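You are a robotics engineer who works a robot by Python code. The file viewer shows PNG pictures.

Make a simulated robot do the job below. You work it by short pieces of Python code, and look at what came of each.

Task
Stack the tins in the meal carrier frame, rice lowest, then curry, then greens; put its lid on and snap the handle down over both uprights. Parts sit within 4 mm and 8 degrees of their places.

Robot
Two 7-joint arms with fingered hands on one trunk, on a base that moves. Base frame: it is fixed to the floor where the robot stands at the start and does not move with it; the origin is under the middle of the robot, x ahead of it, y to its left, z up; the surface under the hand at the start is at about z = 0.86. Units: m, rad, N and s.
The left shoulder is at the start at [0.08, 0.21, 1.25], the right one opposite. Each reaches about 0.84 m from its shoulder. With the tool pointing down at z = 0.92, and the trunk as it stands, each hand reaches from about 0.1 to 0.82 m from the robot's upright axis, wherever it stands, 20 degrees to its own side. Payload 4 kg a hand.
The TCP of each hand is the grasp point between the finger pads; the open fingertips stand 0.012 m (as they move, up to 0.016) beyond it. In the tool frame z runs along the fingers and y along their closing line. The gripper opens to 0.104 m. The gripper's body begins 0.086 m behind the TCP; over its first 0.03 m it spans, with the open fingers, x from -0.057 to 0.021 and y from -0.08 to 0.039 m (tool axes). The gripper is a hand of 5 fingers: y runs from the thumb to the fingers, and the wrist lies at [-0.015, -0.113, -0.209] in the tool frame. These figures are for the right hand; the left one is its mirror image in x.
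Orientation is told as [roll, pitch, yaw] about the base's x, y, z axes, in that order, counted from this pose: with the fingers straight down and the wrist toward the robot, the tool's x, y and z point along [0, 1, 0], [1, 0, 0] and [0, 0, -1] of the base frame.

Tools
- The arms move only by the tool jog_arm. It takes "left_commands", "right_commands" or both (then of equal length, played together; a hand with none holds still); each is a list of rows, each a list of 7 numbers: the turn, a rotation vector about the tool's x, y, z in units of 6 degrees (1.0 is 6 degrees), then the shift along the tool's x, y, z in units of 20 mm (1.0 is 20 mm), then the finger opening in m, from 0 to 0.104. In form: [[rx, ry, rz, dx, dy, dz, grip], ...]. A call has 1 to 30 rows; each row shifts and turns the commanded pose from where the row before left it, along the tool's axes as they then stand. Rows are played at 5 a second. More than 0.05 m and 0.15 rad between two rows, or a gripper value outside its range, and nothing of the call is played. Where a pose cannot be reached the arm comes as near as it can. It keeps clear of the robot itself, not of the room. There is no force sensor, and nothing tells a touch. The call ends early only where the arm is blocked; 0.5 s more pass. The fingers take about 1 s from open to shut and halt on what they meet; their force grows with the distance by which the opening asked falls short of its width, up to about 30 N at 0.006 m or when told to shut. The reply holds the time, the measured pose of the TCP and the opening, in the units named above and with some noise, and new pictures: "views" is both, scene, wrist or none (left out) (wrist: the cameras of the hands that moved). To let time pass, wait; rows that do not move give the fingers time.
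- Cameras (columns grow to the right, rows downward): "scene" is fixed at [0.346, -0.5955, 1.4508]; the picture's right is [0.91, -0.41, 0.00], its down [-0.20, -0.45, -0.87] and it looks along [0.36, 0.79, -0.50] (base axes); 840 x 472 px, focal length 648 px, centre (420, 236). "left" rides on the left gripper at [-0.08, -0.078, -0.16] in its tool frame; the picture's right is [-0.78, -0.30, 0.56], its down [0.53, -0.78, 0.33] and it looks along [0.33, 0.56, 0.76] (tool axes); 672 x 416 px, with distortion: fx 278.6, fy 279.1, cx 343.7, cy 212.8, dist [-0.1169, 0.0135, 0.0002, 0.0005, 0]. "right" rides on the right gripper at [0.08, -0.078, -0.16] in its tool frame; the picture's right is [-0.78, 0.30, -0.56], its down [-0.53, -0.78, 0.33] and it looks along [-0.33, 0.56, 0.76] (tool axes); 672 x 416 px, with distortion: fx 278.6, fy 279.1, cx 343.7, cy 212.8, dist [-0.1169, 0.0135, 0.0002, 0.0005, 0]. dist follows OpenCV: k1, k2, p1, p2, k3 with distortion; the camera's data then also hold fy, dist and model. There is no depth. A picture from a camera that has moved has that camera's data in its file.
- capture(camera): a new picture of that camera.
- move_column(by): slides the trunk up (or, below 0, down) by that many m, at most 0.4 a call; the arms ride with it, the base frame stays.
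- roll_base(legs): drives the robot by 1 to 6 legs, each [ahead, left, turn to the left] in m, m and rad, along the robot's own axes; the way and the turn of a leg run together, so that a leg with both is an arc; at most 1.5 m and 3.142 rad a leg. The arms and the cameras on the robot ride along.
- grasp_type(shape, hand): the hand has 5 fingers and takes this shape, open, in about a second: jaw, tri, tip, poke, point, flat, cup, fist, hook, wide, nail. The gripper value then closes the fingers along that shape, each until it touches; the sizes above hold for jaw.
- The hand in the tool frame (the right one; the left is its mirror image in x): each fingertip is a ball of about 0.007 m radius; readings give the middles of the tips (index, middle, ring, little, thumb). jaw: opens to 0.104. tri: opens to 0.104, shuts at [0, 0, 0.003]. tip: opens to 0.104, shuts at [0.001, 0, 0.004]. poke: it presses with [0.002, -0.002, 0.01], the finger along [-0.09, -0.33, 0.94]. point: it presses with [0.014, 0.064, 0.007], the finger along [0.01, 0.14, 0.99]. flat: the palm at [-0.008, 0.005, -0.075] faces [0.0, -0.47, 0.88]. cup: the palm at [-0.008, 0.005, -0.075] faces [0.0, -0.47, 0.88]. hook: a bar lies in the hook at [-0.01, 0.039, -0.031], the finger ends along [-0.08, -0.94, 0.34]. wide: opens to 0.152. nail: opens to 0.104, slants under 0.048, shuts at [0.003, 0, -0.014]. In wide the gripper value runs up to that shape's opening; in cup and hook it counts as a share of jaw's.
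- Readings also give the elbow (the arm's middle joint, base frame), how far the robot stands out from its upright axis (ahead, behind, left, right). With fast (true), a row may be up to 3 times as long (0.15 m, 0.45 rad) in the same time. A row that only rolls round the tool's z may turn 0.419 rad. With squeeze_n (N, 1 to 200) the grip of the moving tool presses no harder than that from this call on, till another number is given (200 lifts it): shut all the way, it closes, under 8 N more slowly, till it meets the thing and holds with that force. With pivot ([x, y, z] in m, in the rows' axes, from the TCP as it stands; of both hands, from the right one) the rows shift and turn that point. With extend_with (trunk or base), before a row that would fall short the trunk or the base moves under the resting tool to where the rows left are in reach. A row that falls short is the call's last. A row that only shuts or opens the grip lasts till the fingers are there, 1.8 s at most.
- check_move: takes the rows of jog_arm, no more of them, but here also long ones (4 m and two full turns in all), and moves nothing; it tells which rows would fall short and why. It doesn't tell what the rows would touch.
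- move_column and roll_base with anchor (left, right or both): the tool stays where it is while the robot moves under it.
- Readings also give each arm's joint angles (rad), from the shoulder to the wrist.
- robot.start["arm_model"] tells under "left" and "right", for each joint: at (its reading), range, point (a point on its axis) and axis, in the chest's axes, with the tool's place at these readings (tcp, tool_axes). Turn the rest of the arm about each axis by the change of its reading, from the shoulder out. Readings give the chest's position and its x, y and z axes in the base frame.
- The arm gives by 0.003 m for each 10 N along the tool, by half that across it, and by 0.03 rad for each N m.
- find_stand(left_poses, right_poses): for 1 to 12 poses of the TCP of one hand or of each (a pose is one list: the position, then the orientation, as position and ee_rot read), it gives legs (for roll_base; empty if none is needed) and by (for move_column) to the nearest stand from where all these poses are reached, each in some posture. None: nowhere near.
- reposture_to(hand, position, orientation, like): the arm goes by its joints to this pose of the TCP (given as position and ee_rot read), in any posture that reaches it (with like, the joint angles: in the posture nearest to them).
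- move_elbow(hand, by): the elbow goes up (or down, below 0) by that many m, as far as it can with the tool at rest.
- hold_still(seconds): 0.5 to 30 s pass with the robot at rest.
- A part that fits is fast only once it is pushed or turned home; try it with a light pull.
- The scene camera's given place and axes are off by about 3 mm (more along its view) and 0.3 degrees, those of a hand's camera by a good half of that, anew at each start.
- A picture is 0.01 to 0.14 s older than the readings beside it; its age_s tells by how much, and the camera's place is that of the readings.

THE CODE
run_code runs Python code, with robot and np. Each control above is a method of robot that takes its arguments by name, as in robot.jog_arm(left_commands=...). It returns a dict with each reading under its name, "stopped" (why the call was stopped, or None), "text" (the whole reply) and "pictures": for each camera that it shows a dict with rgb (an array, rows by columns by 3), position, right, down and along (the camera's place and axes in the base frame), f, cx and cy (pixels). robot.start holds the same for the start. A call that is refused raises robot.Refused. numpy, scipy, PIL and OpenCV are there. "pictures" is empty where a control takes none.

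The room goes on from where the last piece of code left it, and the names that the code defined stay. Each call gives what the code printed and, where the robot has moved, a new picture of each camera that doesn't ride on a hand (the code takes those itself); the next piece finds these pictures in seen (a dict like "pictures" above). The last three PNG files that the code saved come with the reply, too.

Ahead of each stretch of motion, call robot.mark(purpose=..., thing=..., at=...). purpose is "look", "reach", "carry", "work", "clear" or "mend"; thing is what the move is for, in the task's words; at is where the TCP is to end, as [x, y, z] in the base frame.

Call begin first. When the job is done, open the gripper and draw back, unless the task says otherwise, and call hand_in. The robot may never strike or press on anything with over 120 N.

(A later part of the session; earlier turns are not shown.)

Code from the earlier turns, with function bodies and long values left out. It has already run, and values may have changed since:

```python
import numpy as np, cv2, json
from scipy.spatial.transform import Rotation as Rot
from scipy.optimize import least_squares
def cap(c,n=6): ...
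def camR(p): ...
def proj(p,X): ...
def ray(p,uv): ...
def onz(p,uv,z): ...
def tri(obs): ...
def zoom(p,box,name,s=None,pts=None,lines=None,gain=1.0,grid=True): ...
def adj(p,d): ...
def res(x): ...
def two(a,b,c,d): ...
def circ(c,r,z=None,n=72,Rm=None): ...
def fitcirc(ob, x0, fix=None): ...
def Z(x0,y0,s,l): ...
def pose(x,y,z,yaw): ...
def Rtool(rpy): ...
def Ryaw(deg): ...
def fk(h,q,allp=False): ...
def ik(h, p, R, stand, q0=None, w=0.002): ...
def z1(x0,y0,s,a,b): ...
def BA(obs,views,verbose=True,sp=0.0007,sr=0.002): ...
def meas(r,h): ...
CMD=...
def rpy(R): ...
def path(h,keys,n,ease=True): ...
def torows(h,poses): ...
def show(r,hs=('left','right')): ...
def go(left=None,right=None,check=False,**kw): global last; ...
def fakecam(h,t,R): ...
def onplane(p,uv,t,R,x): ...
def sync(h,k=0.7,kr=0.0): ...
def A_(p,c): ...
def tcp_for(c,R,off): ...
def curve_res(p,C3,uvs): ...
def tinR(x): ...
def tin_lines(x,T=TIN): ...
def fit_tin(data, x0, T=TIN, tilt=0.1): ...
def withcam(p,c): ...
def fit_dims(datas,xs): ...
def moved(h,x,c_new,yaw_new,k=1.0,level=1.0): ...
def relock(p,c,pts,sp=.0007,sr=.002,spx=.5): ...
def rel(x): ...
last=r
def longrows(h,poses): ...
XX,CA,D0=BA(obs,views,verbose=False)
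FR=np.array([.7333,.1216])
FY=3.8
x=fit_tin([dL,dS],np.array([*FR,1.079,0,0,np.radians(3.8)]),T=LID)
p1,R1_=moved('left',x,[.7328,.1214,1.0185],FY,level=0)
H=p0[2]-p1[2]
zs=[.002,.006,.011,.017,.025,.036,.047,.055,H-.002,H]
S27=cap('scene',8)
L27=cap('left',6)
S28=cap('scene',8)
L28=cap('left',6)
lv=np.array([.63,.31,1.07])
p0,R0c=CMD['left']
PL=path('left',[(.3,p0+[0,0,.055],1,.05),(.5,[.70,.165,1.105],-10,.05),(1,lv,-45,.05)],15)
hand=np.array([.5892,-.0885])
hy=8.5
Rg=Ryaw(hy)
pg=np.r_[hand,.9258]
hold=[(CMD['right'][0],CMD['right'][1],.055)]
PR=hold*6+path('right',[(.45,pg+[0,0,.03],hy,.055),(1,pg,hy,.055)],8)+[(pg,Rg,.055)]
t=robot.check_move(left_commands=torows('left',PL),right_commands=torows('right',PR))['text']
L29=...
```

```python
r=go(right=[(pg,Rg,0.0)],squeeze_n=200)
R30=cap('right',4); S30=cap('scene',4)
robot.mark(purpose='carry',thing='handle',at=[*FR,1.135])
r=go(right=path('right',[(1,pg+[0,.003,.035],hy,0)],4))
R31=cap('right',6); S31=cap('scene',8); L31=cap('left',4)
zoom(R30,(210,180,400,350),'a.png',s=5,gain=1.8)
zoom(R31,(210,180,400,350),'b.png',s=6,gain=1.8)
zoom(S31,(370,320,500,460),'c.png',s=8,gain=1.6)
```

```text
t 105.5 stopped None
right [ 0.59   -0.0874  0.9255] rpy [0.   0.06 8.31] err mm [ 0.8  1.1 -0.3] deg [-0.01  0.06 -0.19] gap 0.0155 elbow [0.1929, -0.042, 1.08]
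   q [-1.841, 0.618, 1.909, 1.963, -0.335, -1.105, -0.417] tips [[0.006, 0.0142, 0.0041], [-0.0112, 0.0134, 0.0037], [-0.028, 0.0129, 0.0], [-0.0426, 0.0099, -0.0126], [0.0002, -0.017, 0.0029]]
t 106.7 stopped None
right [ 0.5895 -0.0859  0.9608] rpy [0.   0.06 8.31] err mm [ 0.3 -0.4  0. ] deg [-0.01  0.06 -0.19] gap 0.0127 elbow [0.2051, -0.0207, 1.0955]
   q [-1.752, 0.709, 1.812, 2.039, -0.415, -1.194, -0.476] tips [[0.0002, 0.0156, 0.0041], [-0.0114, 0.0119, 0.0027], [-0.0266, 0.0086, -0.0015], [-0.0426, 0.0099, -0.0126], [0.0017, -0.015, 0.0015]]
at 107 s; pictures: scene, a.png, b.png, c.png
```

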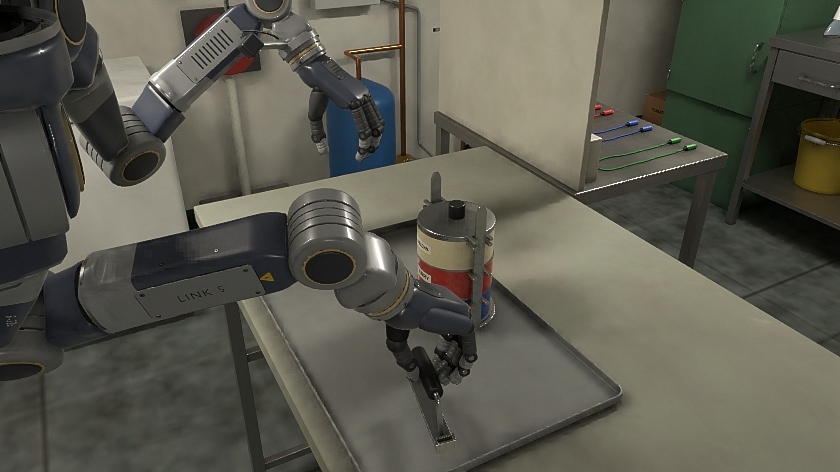

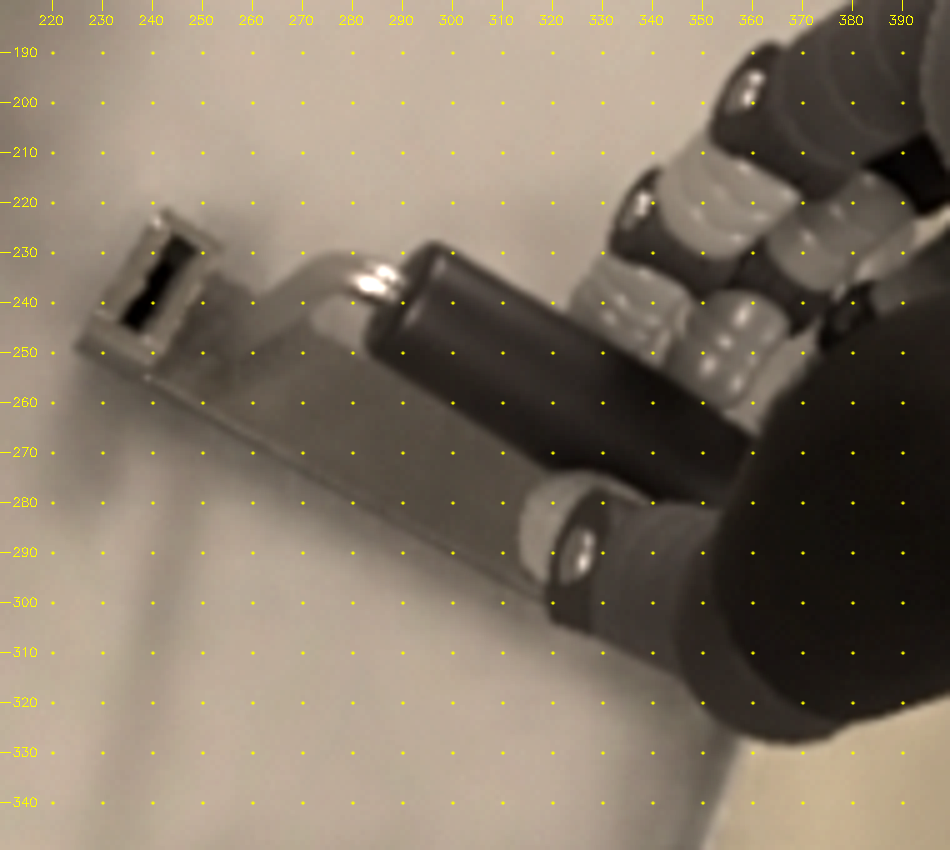

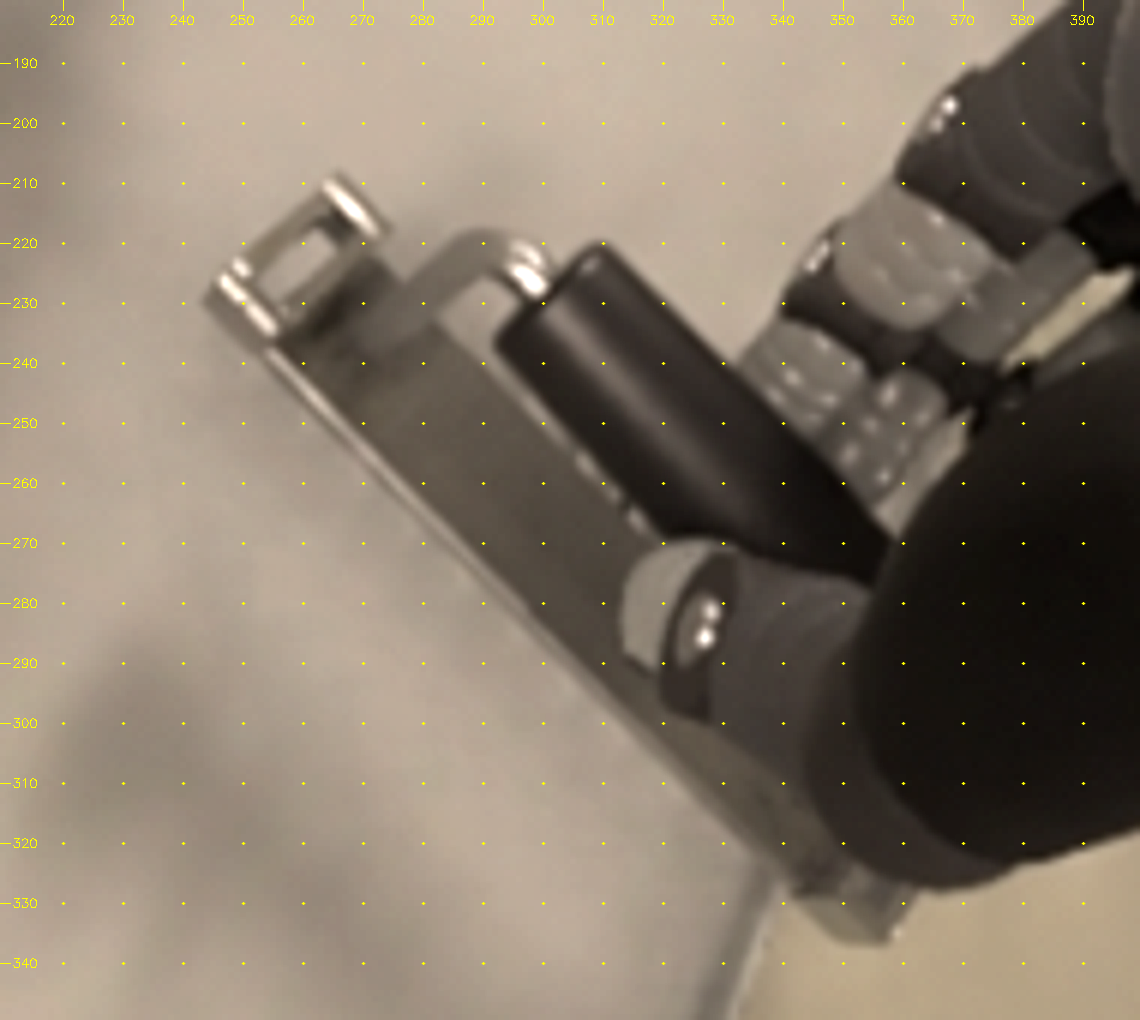

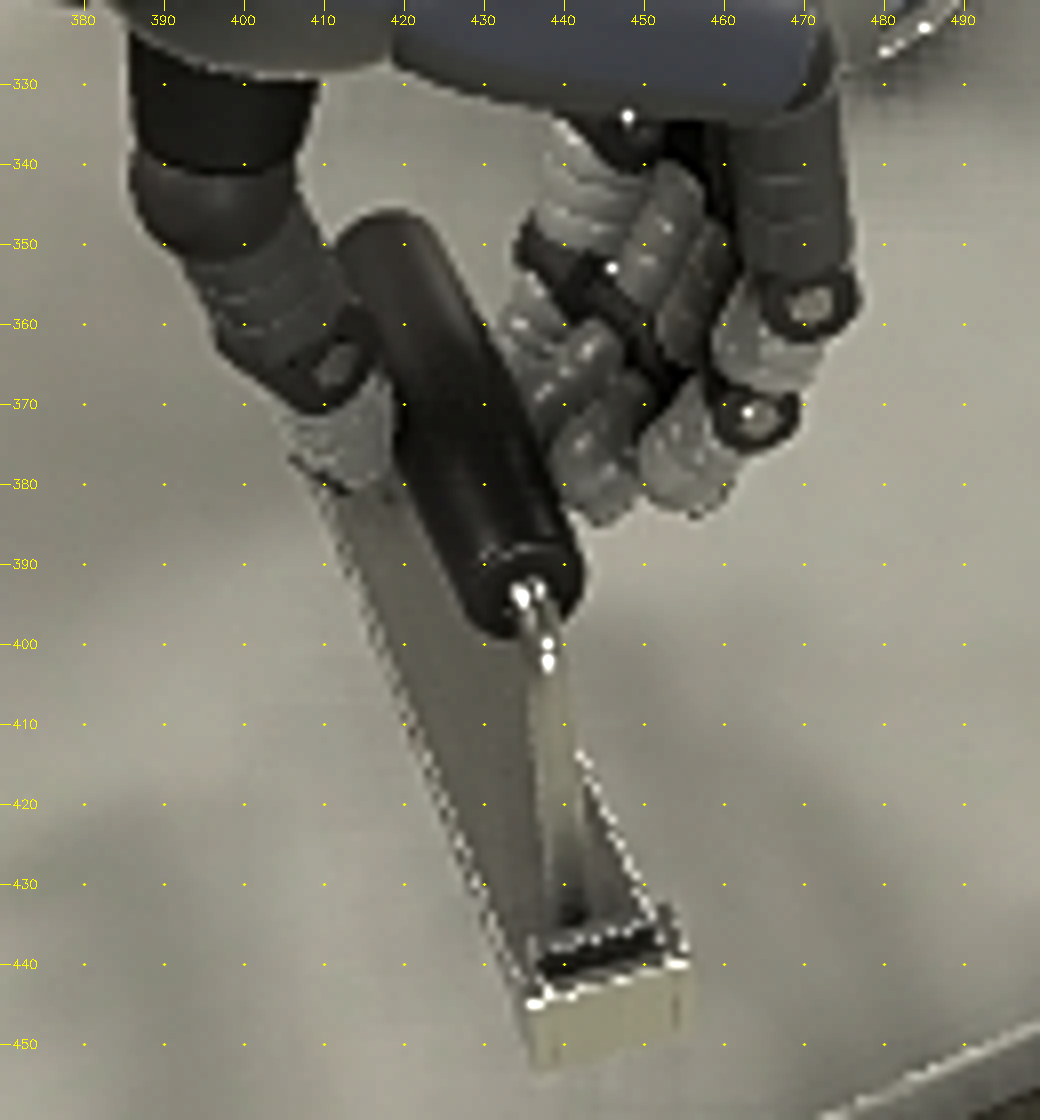

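```python
Rh=Rot.from_euler('z',np.radians(8.6)).as_matrix(); ch=np.array([.5890,-.0887,.878])
loc=lambda X:((Rh.T@(X-ch))*1e3).round(1)
print('R outer',[loc(onz(CA['R12'],z1(70,110,6,*u),.878)) for u in [(178,742),(103,805),(253,918),(318,843)]])
print('R slot',[loc(onz(CA['R12'],z1(70,110,6,*u),.878)) for u in [(177,765),(140,795),(250,885),(282,855)]])
print('L slot R3',[loc(onz(CA['R3'],z1(180,190,5,*u),.878)) for u in [(115,1020),(103,1050),(203,1097),(217,1067)]])
print('L outer R3',[loc(onz(CA['R3'],z1(180,190,5,*u),.878)) for u in [(98,983),(238,1048),(205,1120),(72,1052)]])
# socket height from the left camera's close view: outer bottom corners
for u in [(1492,285),(1580,320)]: 
    for z in (.860,.863,.866): print(z,loc(onz(CA['L12'],z1(200,0,4,*u),z)),end=' ')
    print()
for u in [(1492,257),(1583,287)]: print('top',loc(onz(CA['L12'],z1(200,0,4,*u),.878)))
R32=cap('right',4); print('change since last',np.abs(R32['rgb'][200:300,240:330].astype(float)-R31['rgb'][200:300,240:330]).mean())
zoom(L31,(460,0,580,90),'a.png',s=10,gain=1.6)
```

```text
R outer [array([ -9.4, -55.4,   0. ]), array([-10.3, -66.1,   0. ]), array([ 11.3, -66.3,   0. ]), array([ 10.9, -55.2,   0. ])]
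R slot [array([ -7.5, -57.6,   0. ]), array([ -8.1, -62.8,   0. ]), array([  8.5, -63.6,   0. ]), array([  8.8, -58.7,   0. ])]
L slot R3 [array([-8.8, 63.1,  0. ]), array([-8.4, 58.8,  0. ]), array([ 8.3, 58.2,  0. ]), array([ 8.2, 62.6,  0. ])]
L outer R3 [array([-13.6,  66.7,   0. ]), array([ 9.9, 66.1,  0. ]), array([10.1, 55.4,  0. ]), array([-12.3,  57. ,   0. ])]
0.86 [ 13.6  61.5 -18. ] 0.863 [ 12.2  63.9 -15. ] 0.866 [ 10.9  66.3 -12. ] 
0.86 [ -8.9  62.3 -18. ] 0.863 [-10.   64.8 -15. ] 0.866 [-11.1  67.2 -12. ] 
top [ 9.9 68.9  0. ]
top [-11.2  68.6   0. ]
change since last 0.9442962962962963
at 107 s; pictures: a.png
```

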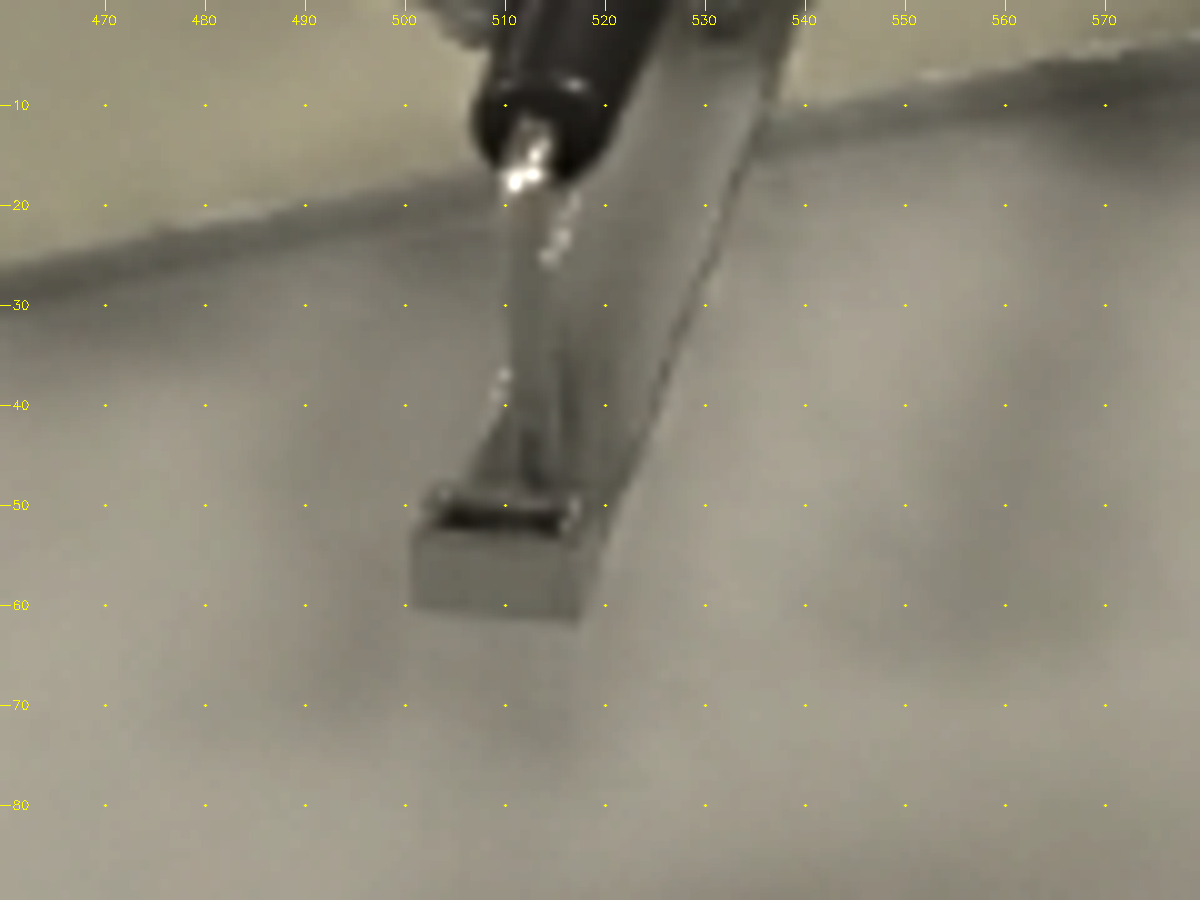

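```python
HS=dict(y=.0608,wx=.011,wy=.0057,h=.0135,gz=.0443,gy=.0378)
def HP(n):
    s=1 if n[0]=='L' else -1
    if n[1:]=='g': return np.array([0,s*HS['gy'],HS['gz']])
    if n[1:]=='c': return np.array([0,s*HS['y'],0])
    # e.g. 'L+o0': side, x sign, outer/inner, top 0 / bottom 1
    return np.array([(1 if n[1]=='+' else -1)*HS['wx'],s*(HS['y']+(1 if n[2]=='o' else -1)*HS['wy']),-HS['h']*int(n[3])])
def fit_h(data,x0,verbose=True,tilt=.3):
    def f(x):
        R=tinR(x); return np.r_[np.concatenate([w*(proj(p,x[:3]+R@HP(n))[0]-uv) for p,d,w in data for n,uv in d.items()]),x[3:5]/tilt*.5]
    s=least_squares(f,x0,x_scale=[.001]*3+[.02]*3,jac='3-point',loss='soft_l1')
    print('handle',s.x[:3],'tilt/yaw',np.degrees(s.x[3:]).round(2),'rms',np.sqrt(np.mean(s.fun**2)).round(2))
    if verbose:
        R=tinR(s.x)
        for p,d,w in data: print('  ',{n:np.round(proj(p,s.x[:3]+R@HP(n))[0]-uv,1).tolist() for n,uv in d.items()})
    return s.x
def h_lines(x):
    R=tinR(x); L=[]
    for s in 'LR':
        for b in '01': L.append(np.array([x[:3]+R@HP(s+k+b) for k in ('+o','-o','-i','+i','+o')]))
    L.append(np.array([x[:3]+R@HP(n) for n in ('Lg','Rg')])); return L
def ZD(x0,y0,s,d): return {n:z1(x0,y0,s,*u) for n,u in d.items()}
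cL=relock(L29,'L',{'upL':(317.7,116.3),'upR':(351.5,29.3)}) 
zoom(L29,(295,10,400,140),'b.png',s=8,gain=1.5)
data=[(A_(R31,'R'),ZD(210,180,6,{'L+o0':(335,175),'L+i0':(390,235),'L-o0':(215,280),'L-i0':(275,338),'Lc':(305,257),'Lg':(550,297),'R-o0':(898,935)}),1),
(CA['S'],ZD(370,320,8,{'R-o0':(533,1005),'R+o0':(690,963),'Rc':(602,955),'R-o1':(538,1072),'R+o1':(692,1032),'Rg':(527,590)}),1),
(cL,ZD(460,0,10,{'L+o0':(412,530),'L-o0':(578,540),'L+o1':(412,610),'L-o1':(580,624),'Lc':(502,517),'Lg':(535,130)}),1)]
xh=fit_h(data,np.array([.589,-.086,.913,0,0,np.radians(-6)]))
t_,R_=meas(last,'right'); print('in tool',R_.T@(xh[:3]-t_),'grip',R_.T@(xh[:3]+tinR(xh)@[0,0,HS['gz']]-t_))
zoom(A_(R31,'R'),(210,180,400,350),'a.png',s=6,gain=1.8,lines=h_lines(xh),grid=False)
```

```text
relock [ 0.0007 -0.0003 -0.0002  0.0011  0.0017  0.0003] [ 0.5  0.1 -0.1 -0.3]
handle [ 0.5914 -0.0904  0.9148] tilt/yaw [-1.43 -4.07 -8.59] rms 0.69
   {'L+o0': [-0.2, -0.2], 'L+i0': [0.3, 0.0], 'L-o0': [0.1, -0.5], 'L-i0': [0.4, 0.4], 'Lc': [0.2, -0.3], 'Lg': [0.3, 0.3], 'R-o0': [-1.5, 3.2]}
   {'R-o0': [0.2, -0.3], 'R+o0': [0.2, -0.4], 'Rc': [-0.2, -0.6], 'R-o1': [0.3, 0.1], 'R+o1': [0.5, -0.2], 'Rg': [0.5, 0.1]}
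   {'L+o0': [0.1, 1.3], 'L-o0': [-0.1, 1.3], 'L+o1': [0.8, 0.3], 'L-o1': [-0.0, 0.0], 'Lc': [0.5, -0.1], 'Lg': [0.3, -0.4]}
in tool [-0.0047  0.0013  0.046 ] grip [-0.0031 -0.0017  0.0018]
at 107 s; pictures: b.png, a.png
```

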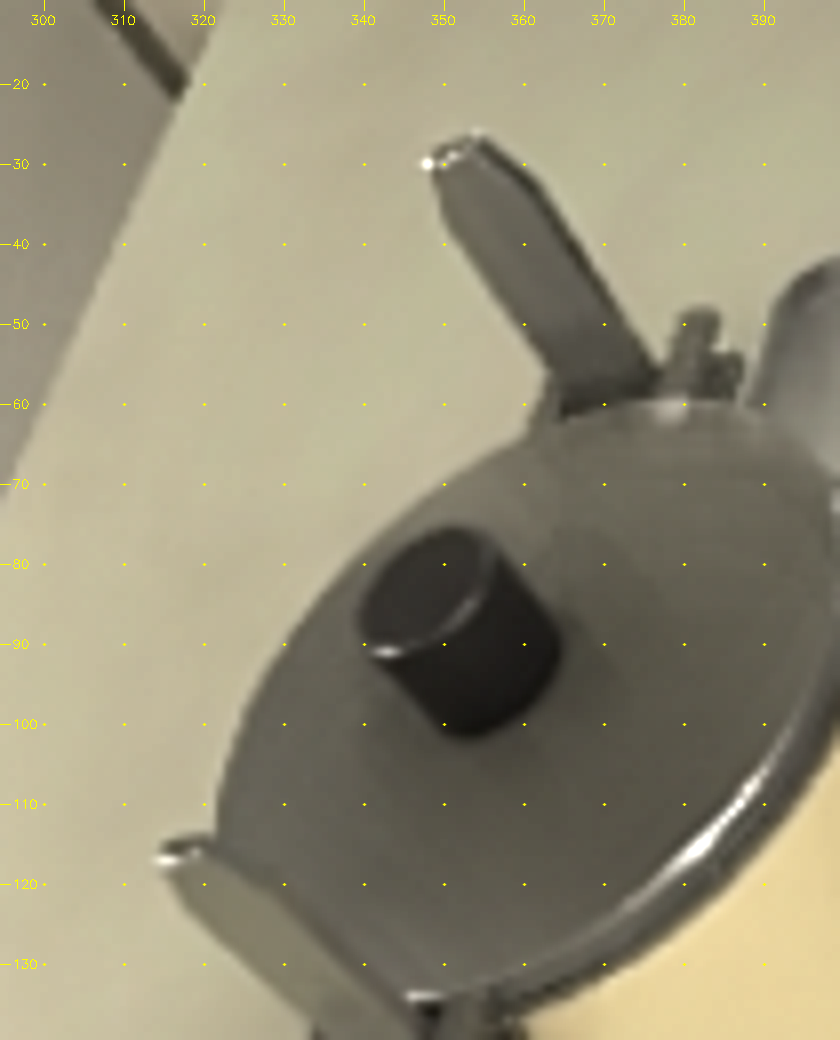

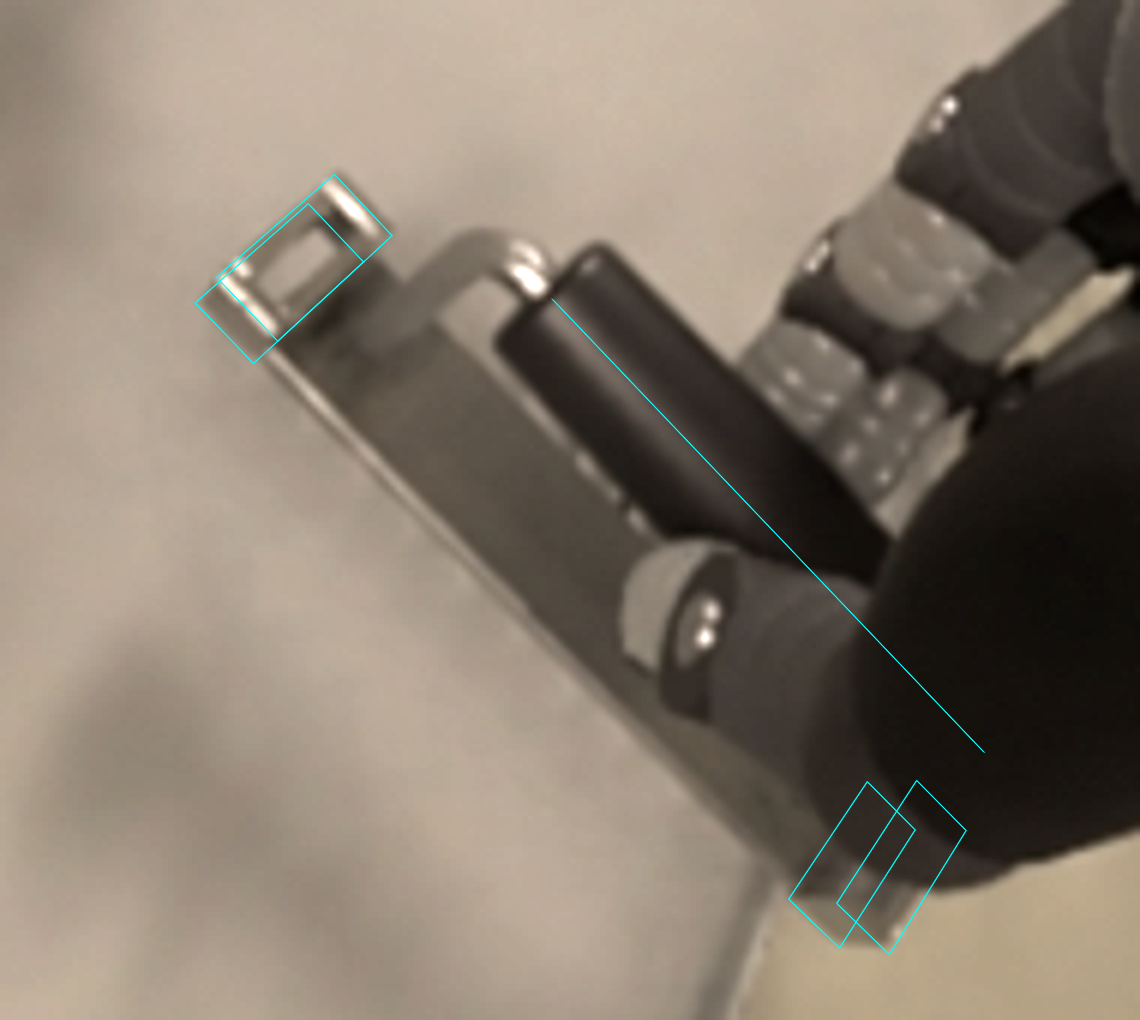

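```python
HS['h']=.012
UP=(XX['upL']+XX['upR'])/2; FY=3.85
p1,R1_=moved('right',xh,[UP[0],UP[1],1.087],FY,level=1.0); print(p1,np.degrees(rpy(R1_)))
e0=rpy(CMD['right'][1]); e1=rpy(R1_)
Rm=lambda f:Rtool(e0+(e1-e0)*f)
PR=path('right',[(.3,[.605,-.055,1.06],Rm(.3),0),(.55,[.645,.01,1.135],Rm(.65),0),(.8,[.712,.10,1.146],Rm(.95),0),(1,p1,R1_,0)],20)
t=robot.check_move(right_commands=torows('right',PR))['text']; print(t)
if t.startswith('every row'):
    robot.mark(purpose='carry',thing='handle',at=p1.tolist())
    r=go(right=PR)
    S33=cap('scene',10); R33=cap('right',8); L33=cap('left',8)
    zoom(R33,(220,180,400,350),'a.png',s=6,gain=1.6)
    zoom(L33,(265,0,385,135),'b.png',s=8,gain=1.5)
    zoom(S33,(410,115,510,225),'c.png',s=10,gain=1.4)
```

```text
[0.7333 0.1256 1.1332] [ 2.0195  3.8109 21.0096]
every row is in reach
right fingertips at the last pose, as now bent (base frame): [[0.747, 0.131, 1.128], [0.748, 0.12, 1.128], [0.751, 0.104, 1.132], [0.759, 0.089, 1.142], [0.719, 0.123, 1.132]]
t 111.1 stopped None
right [0.7337 0.1282 1.1334] rpy [ 1.83  3.61 20.91] err mm [0.4 2.6 0.2] deg [-0.1  -0.25 -0.08] gap 0.0111 elbow [0.3689, 0.0564, 1.2329]
   q [-1.124, 1.314, 1.026, 1.169, -0.927, -1.379, -0.223] tips [[0.0058, 0.014, 0.004], [-0.011, 0.0138, 0.0026], [-0.0266, 0.0088, -0.0001], [-0.0426, 0.0099, -0.0126], [0.0008, -0.0161, 0.0037]]
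at 111 s; pictures: scene, a.png, b.png, c.png
```

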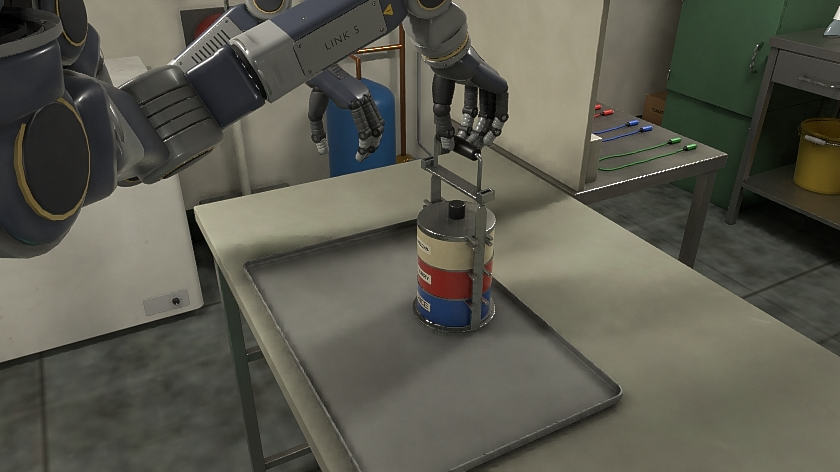

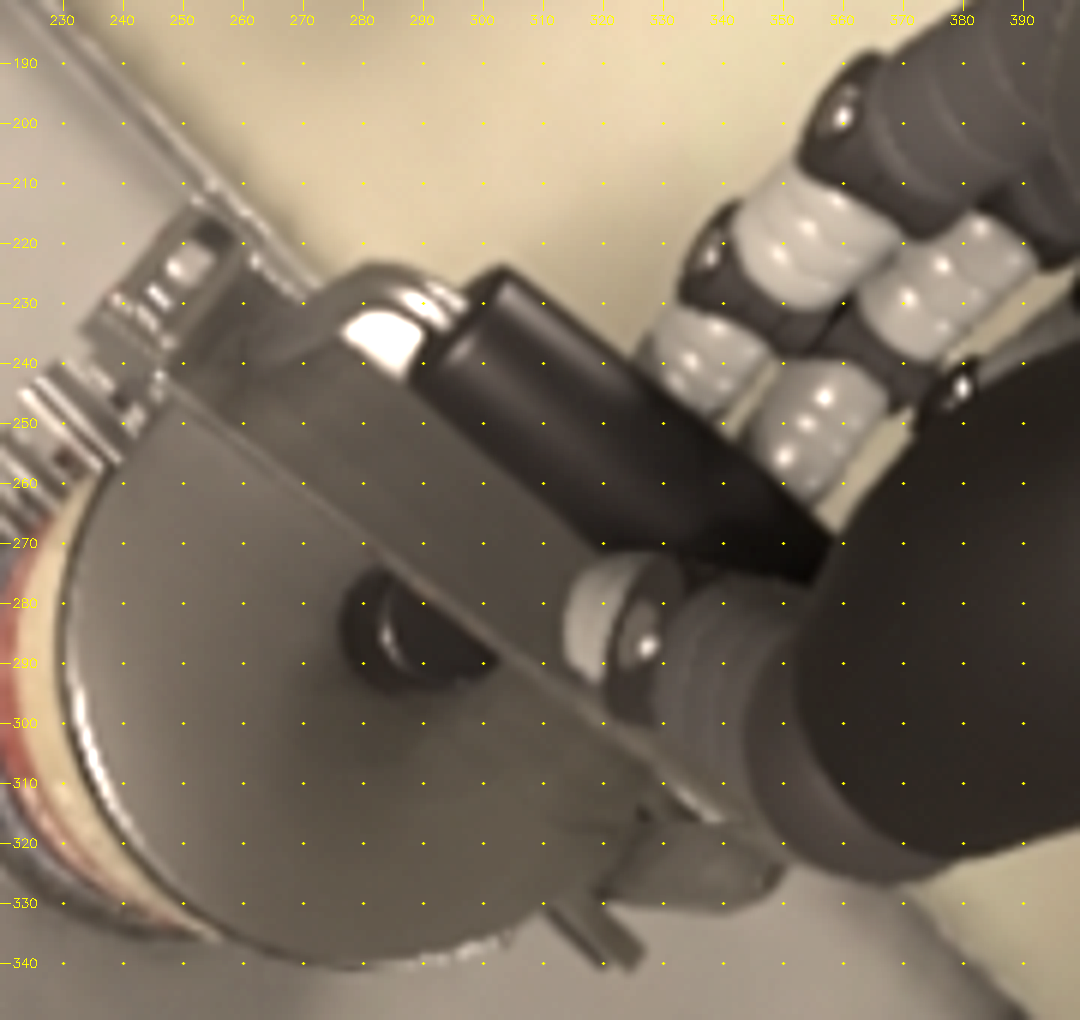

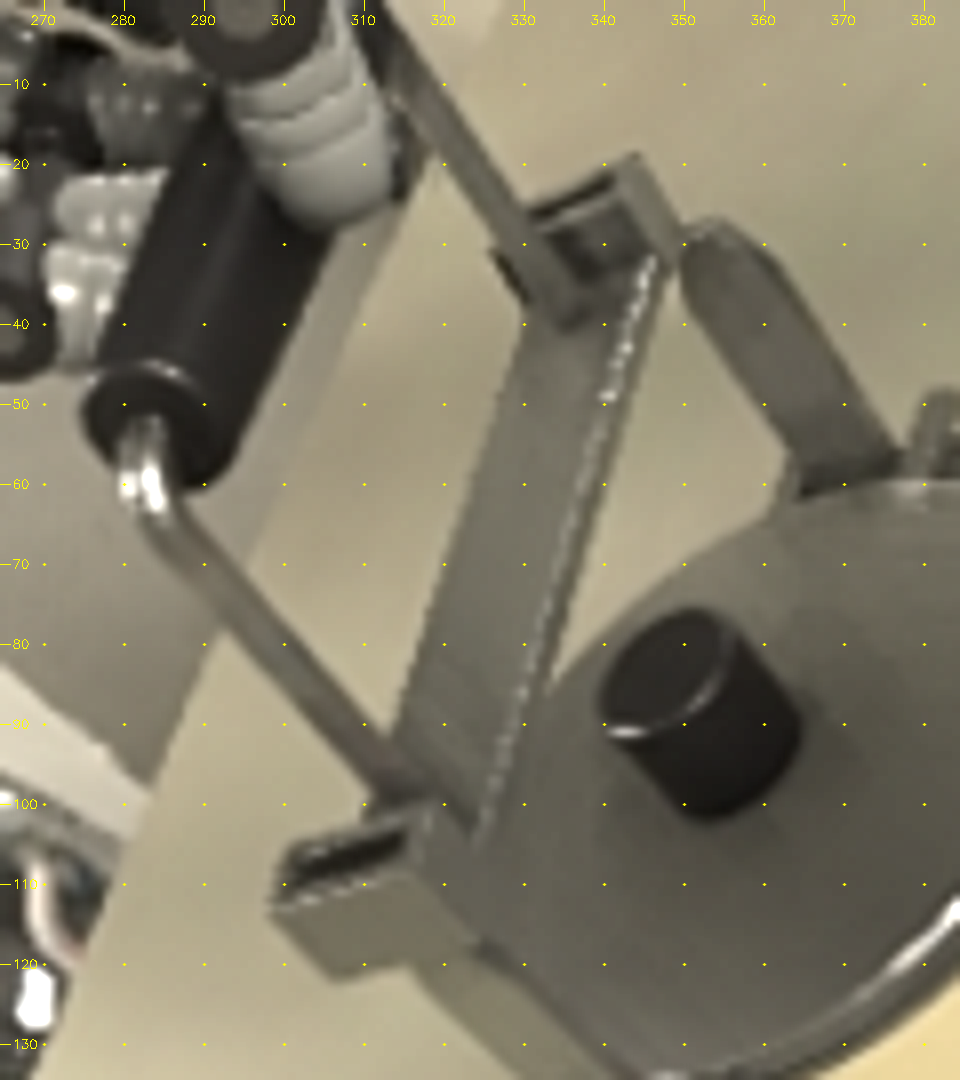

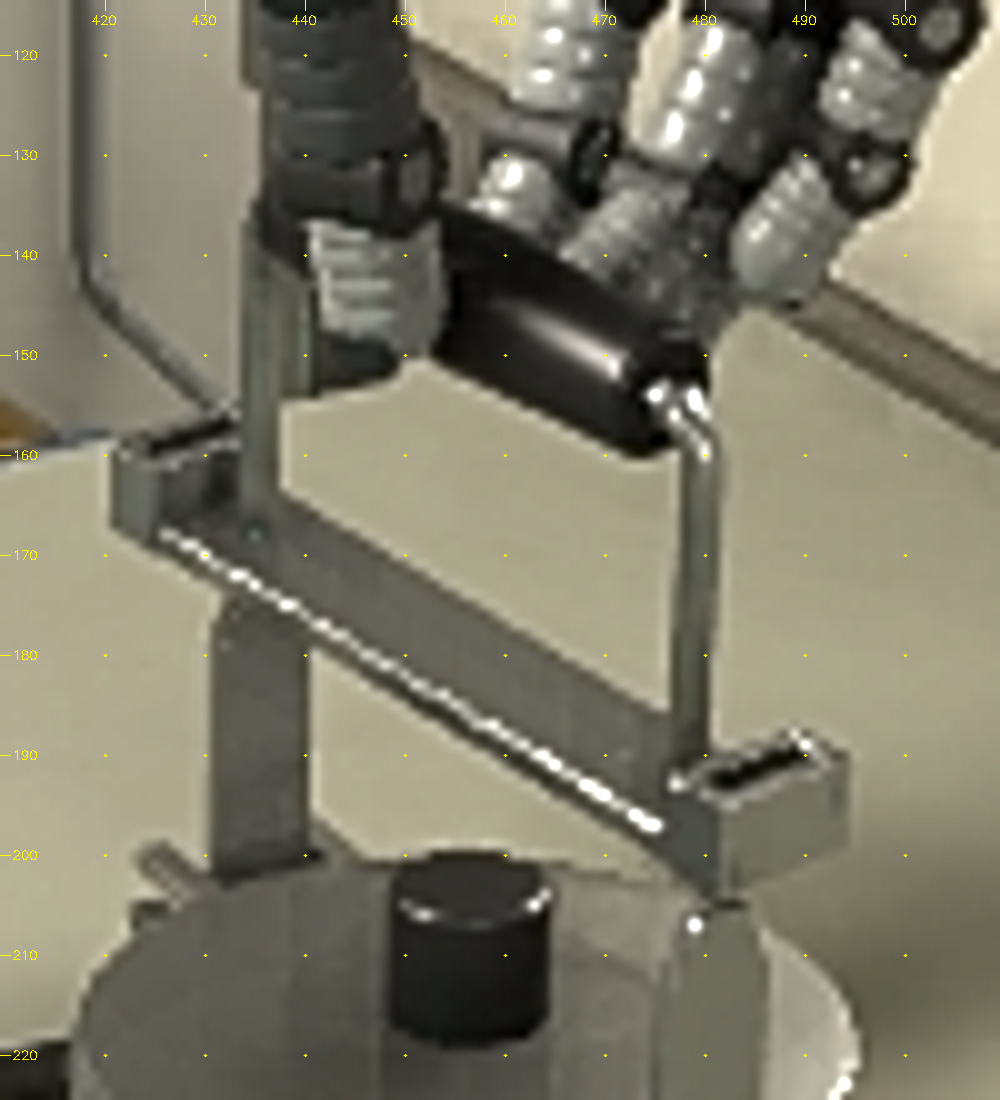

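```python
cL=relock(L33,'L',{'upL':z1(295,10,8,181,850),'upR':z1(295,10,8,452,146)})
cR=A_(R33,'R')
data=[(cR,ZD(220,180,6,{'L+o0':(205,190),'L-o0':(95,310),'L-i0':(160,362),'Lg':(455,325)}),.7),
(CA['S'],ZD(410,115,10,{'R-o0':(722,808),'R+o0':(850,760),'Rc':(765,770),'R-i0':(672,778),'R-o1':(720,903),'R+o1':(848,848),'Rg':(668,392),'L-o0':(110,442),'L-o1':(110,527),'Lc':(190,437),'L-i0':(157,470)}),1),
(cL,ZD(265,0,8,{'L+o0':(268,910),'L-o0':(408,865),'L+o1':(335,982),'L-i0':(428,797),'Lc':(345,858),'Lg':(143,428),'R-o0':(637,151),'R-o1':(686,235),'Rc':(570,197),'R+i0':(492,252)}),1)]
xh=fit_h(data,np.array([*UP[:2],1.087,0,0,np.radians(10)]))
def relh(x):
    R=tinR(x)
    for n,s in (('upL','Lc'),('upR','Rc')): print(n,'rel. to slot (bottom), mm',((R.T@(XX[n]-x[:3])-HP(s)+[0,0,HS['h']])*1e3).round(1),end='   ')
    print()
relh(xh); relh(fit_h(data[1:],xh,False))
print('up px R',proj(cR,[XX['upL'],XX['upR']]))
zoom(withcam(R33,cR),(220,180,400,350),'a.png',s=6,gain=1.6,lines=h_lines(xh),pts=[XX['upL'],XX['upR']],grid=False)
zoom(withcam(L33,cL),(265,0,385,135),'b.png',s=8,gain=1.5,lines=h_lines(xh),pts=[XX['upL'],XX['upR']],grid=False)
zoom(withcam(S33,CA['S']),(410,115,510,225),'c.png',s=10,gain=1.4,lines=h_lines(xh),pts=[XX['upL'],XX['upR']],grid=False)
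```

```text
relock [ 0.0007 -0.      0.0001 -0.0002  0.0015  0.0005] [ 0.4 -0.1 -0.   0.1]
handle [0.7332 0.128  1.0846] tilt/yaw [ 3.25 -0.38 12.58] rms 0.61
   {'L+o0': [-1.2, -1.4], 'L-o0': [-0.6, -0.5], 'L-i0': [0.5, 0.3], 'Lg': [-1.0, -1.1]}
   {'R-o0': [0.7, 0.5], 'R+o0': [0.5, 0.6], 'Rc': [-0.2, 0.2], 'R-i0': [-0.1, -0.0], 'R-o1': [0.2, -1.0], 'R+o1': [-0.1, -0.2], 'Rg': [0.3, 0.9], 'L-o0': [0.1, -0.2], 'L-o1': [-0.1, -1.2], 'Lc': [0.6, -0.2], 'L-i0': [0.2, -0.1]}
   {'L+o0': [-0.1, 0.5], 'L-o0': [0.1, 0.5], 'L+o1': [-0.7, -0.8], 'L-i0': [0.5, -0.5], 'Lc': [0.4, -0.5], 'Lg': [1.0, 0.3], 'R-o0': [0.4, -0.7], 'R-o1': [-0.2, -2.4], 'Rc': [-0.3, 0.4], 'R+i0': [0.5, 0.4]}
upL rel. to slot (bottom), mm [ 7.3 -8.  -9.4]   upR rel. to slot (bottom), mm [-11.   -5.9  -2.1]   
handle [0.7331 0.1283 1.0846] tilt/yaw [ 3.22 -0.29 12.63] rms 0.59
upL rel. to slot (bottom), mm [ 7.4 -8.3 -9.4]   upR rel. to slot (bottom), mm [-11.   -6.2  -2.1]   
up px R [[255.6364 229.6664]
 [348.7857 324.0389]]
at 111 s; pictures: a.png, b.png, c.png
```

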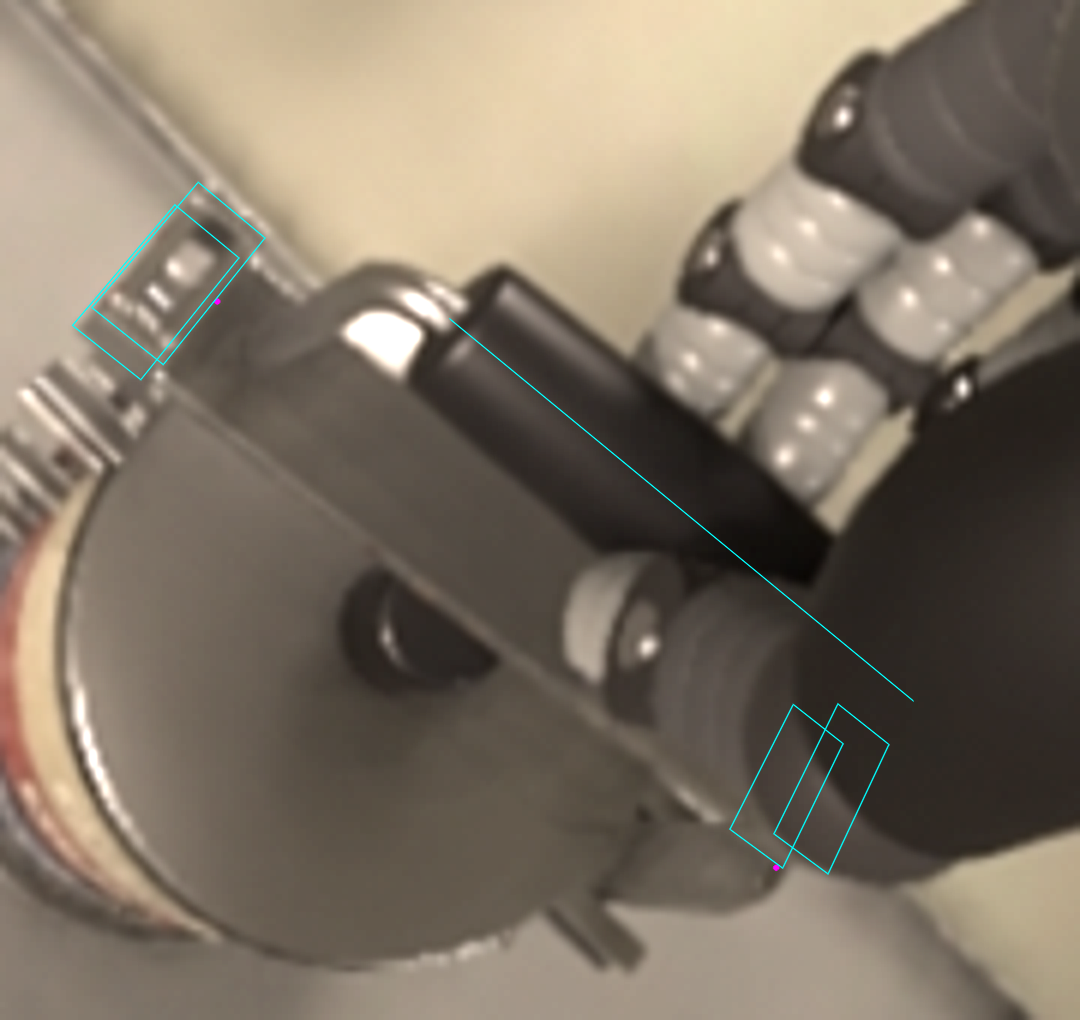

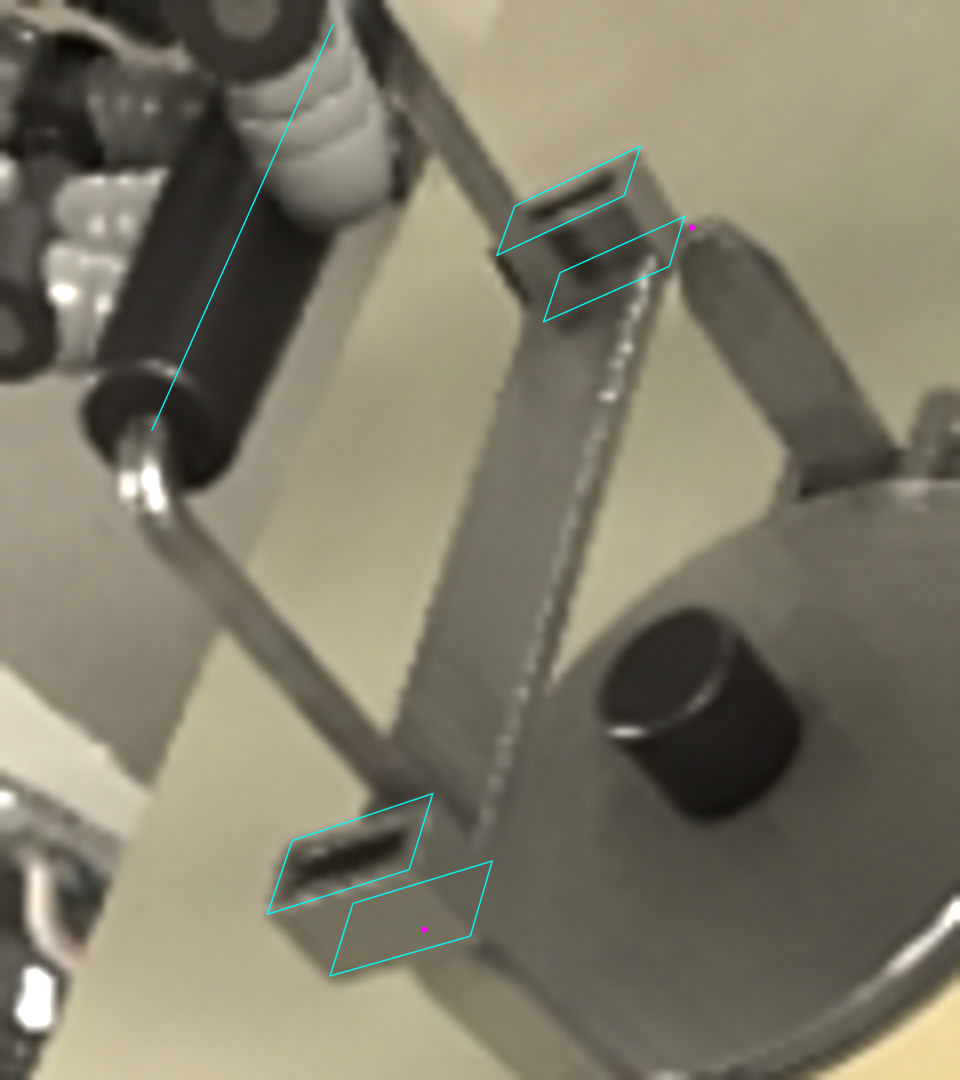

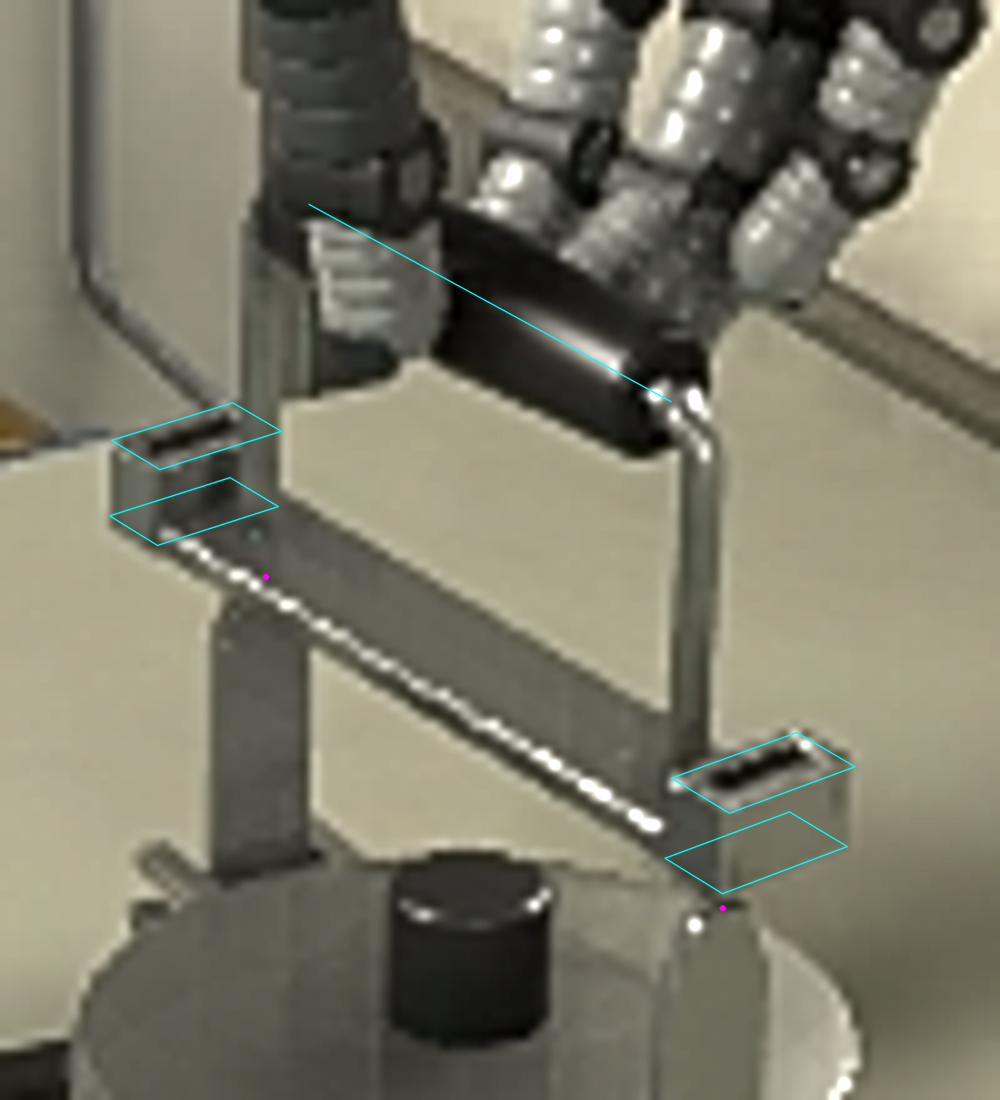

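```python
HS['h']=.014
p1,R1_=moved('right',xh,[UP[0],UP[1],1.0848],FY,level=1.0); print(p1,np.degrees(rpy(R1_)))
p0=CMD['right'][0]
PR=path('right',[(.45,(p0+p1)/2+[0,0,.0015],Rtool((rpy(CMD['right'][1])+rpy(R1_))/2),0),(1,p1,R1_,0)],5)
robot.mark(purpose='carry',thing='handle',at=p1.tolist())
r=go(right=PR)
S34=cap('scene',10); R34=cap('right',8); L34=cap('left',8)
zoom(R34,(220,180,400,350),'a.png',s=6,gain=1.6)
zoom(L34,(265,0,385,135),'b.png',s=8,gain=1.5)
zoom(S34,(410,115,510,225),'c.png',s=10,gain=1.4)
```

```text
[0.7335 0.1222 1.1334] [-0.8856  5.3278 12.0505]
t 112.5 stopped None
right [0.734  0.1225 1.1333] rpy [-1.2   5.39 11.97] err mm [ 0.5  0.3 -0.1] deg [-0.32 -0.01 -0.05] gap 0.0111 elbow [0.3692, 0.0538, 1.2336]
   q [-1.127, 1.325, 0.998, 1.107, -1.068, -1.388, -0.031] tips [[0.0101, 0.0125, 0.0037], [-0.0097, 0.0126, 0.0031], [-0.0281, 0.011, 0.0003], [-0.0426, 0.0099, -0.0126], [0.0008, -0.0161, 0.0037]]
at 113 s; pictures: scene, a.png, b.png, c.png
```

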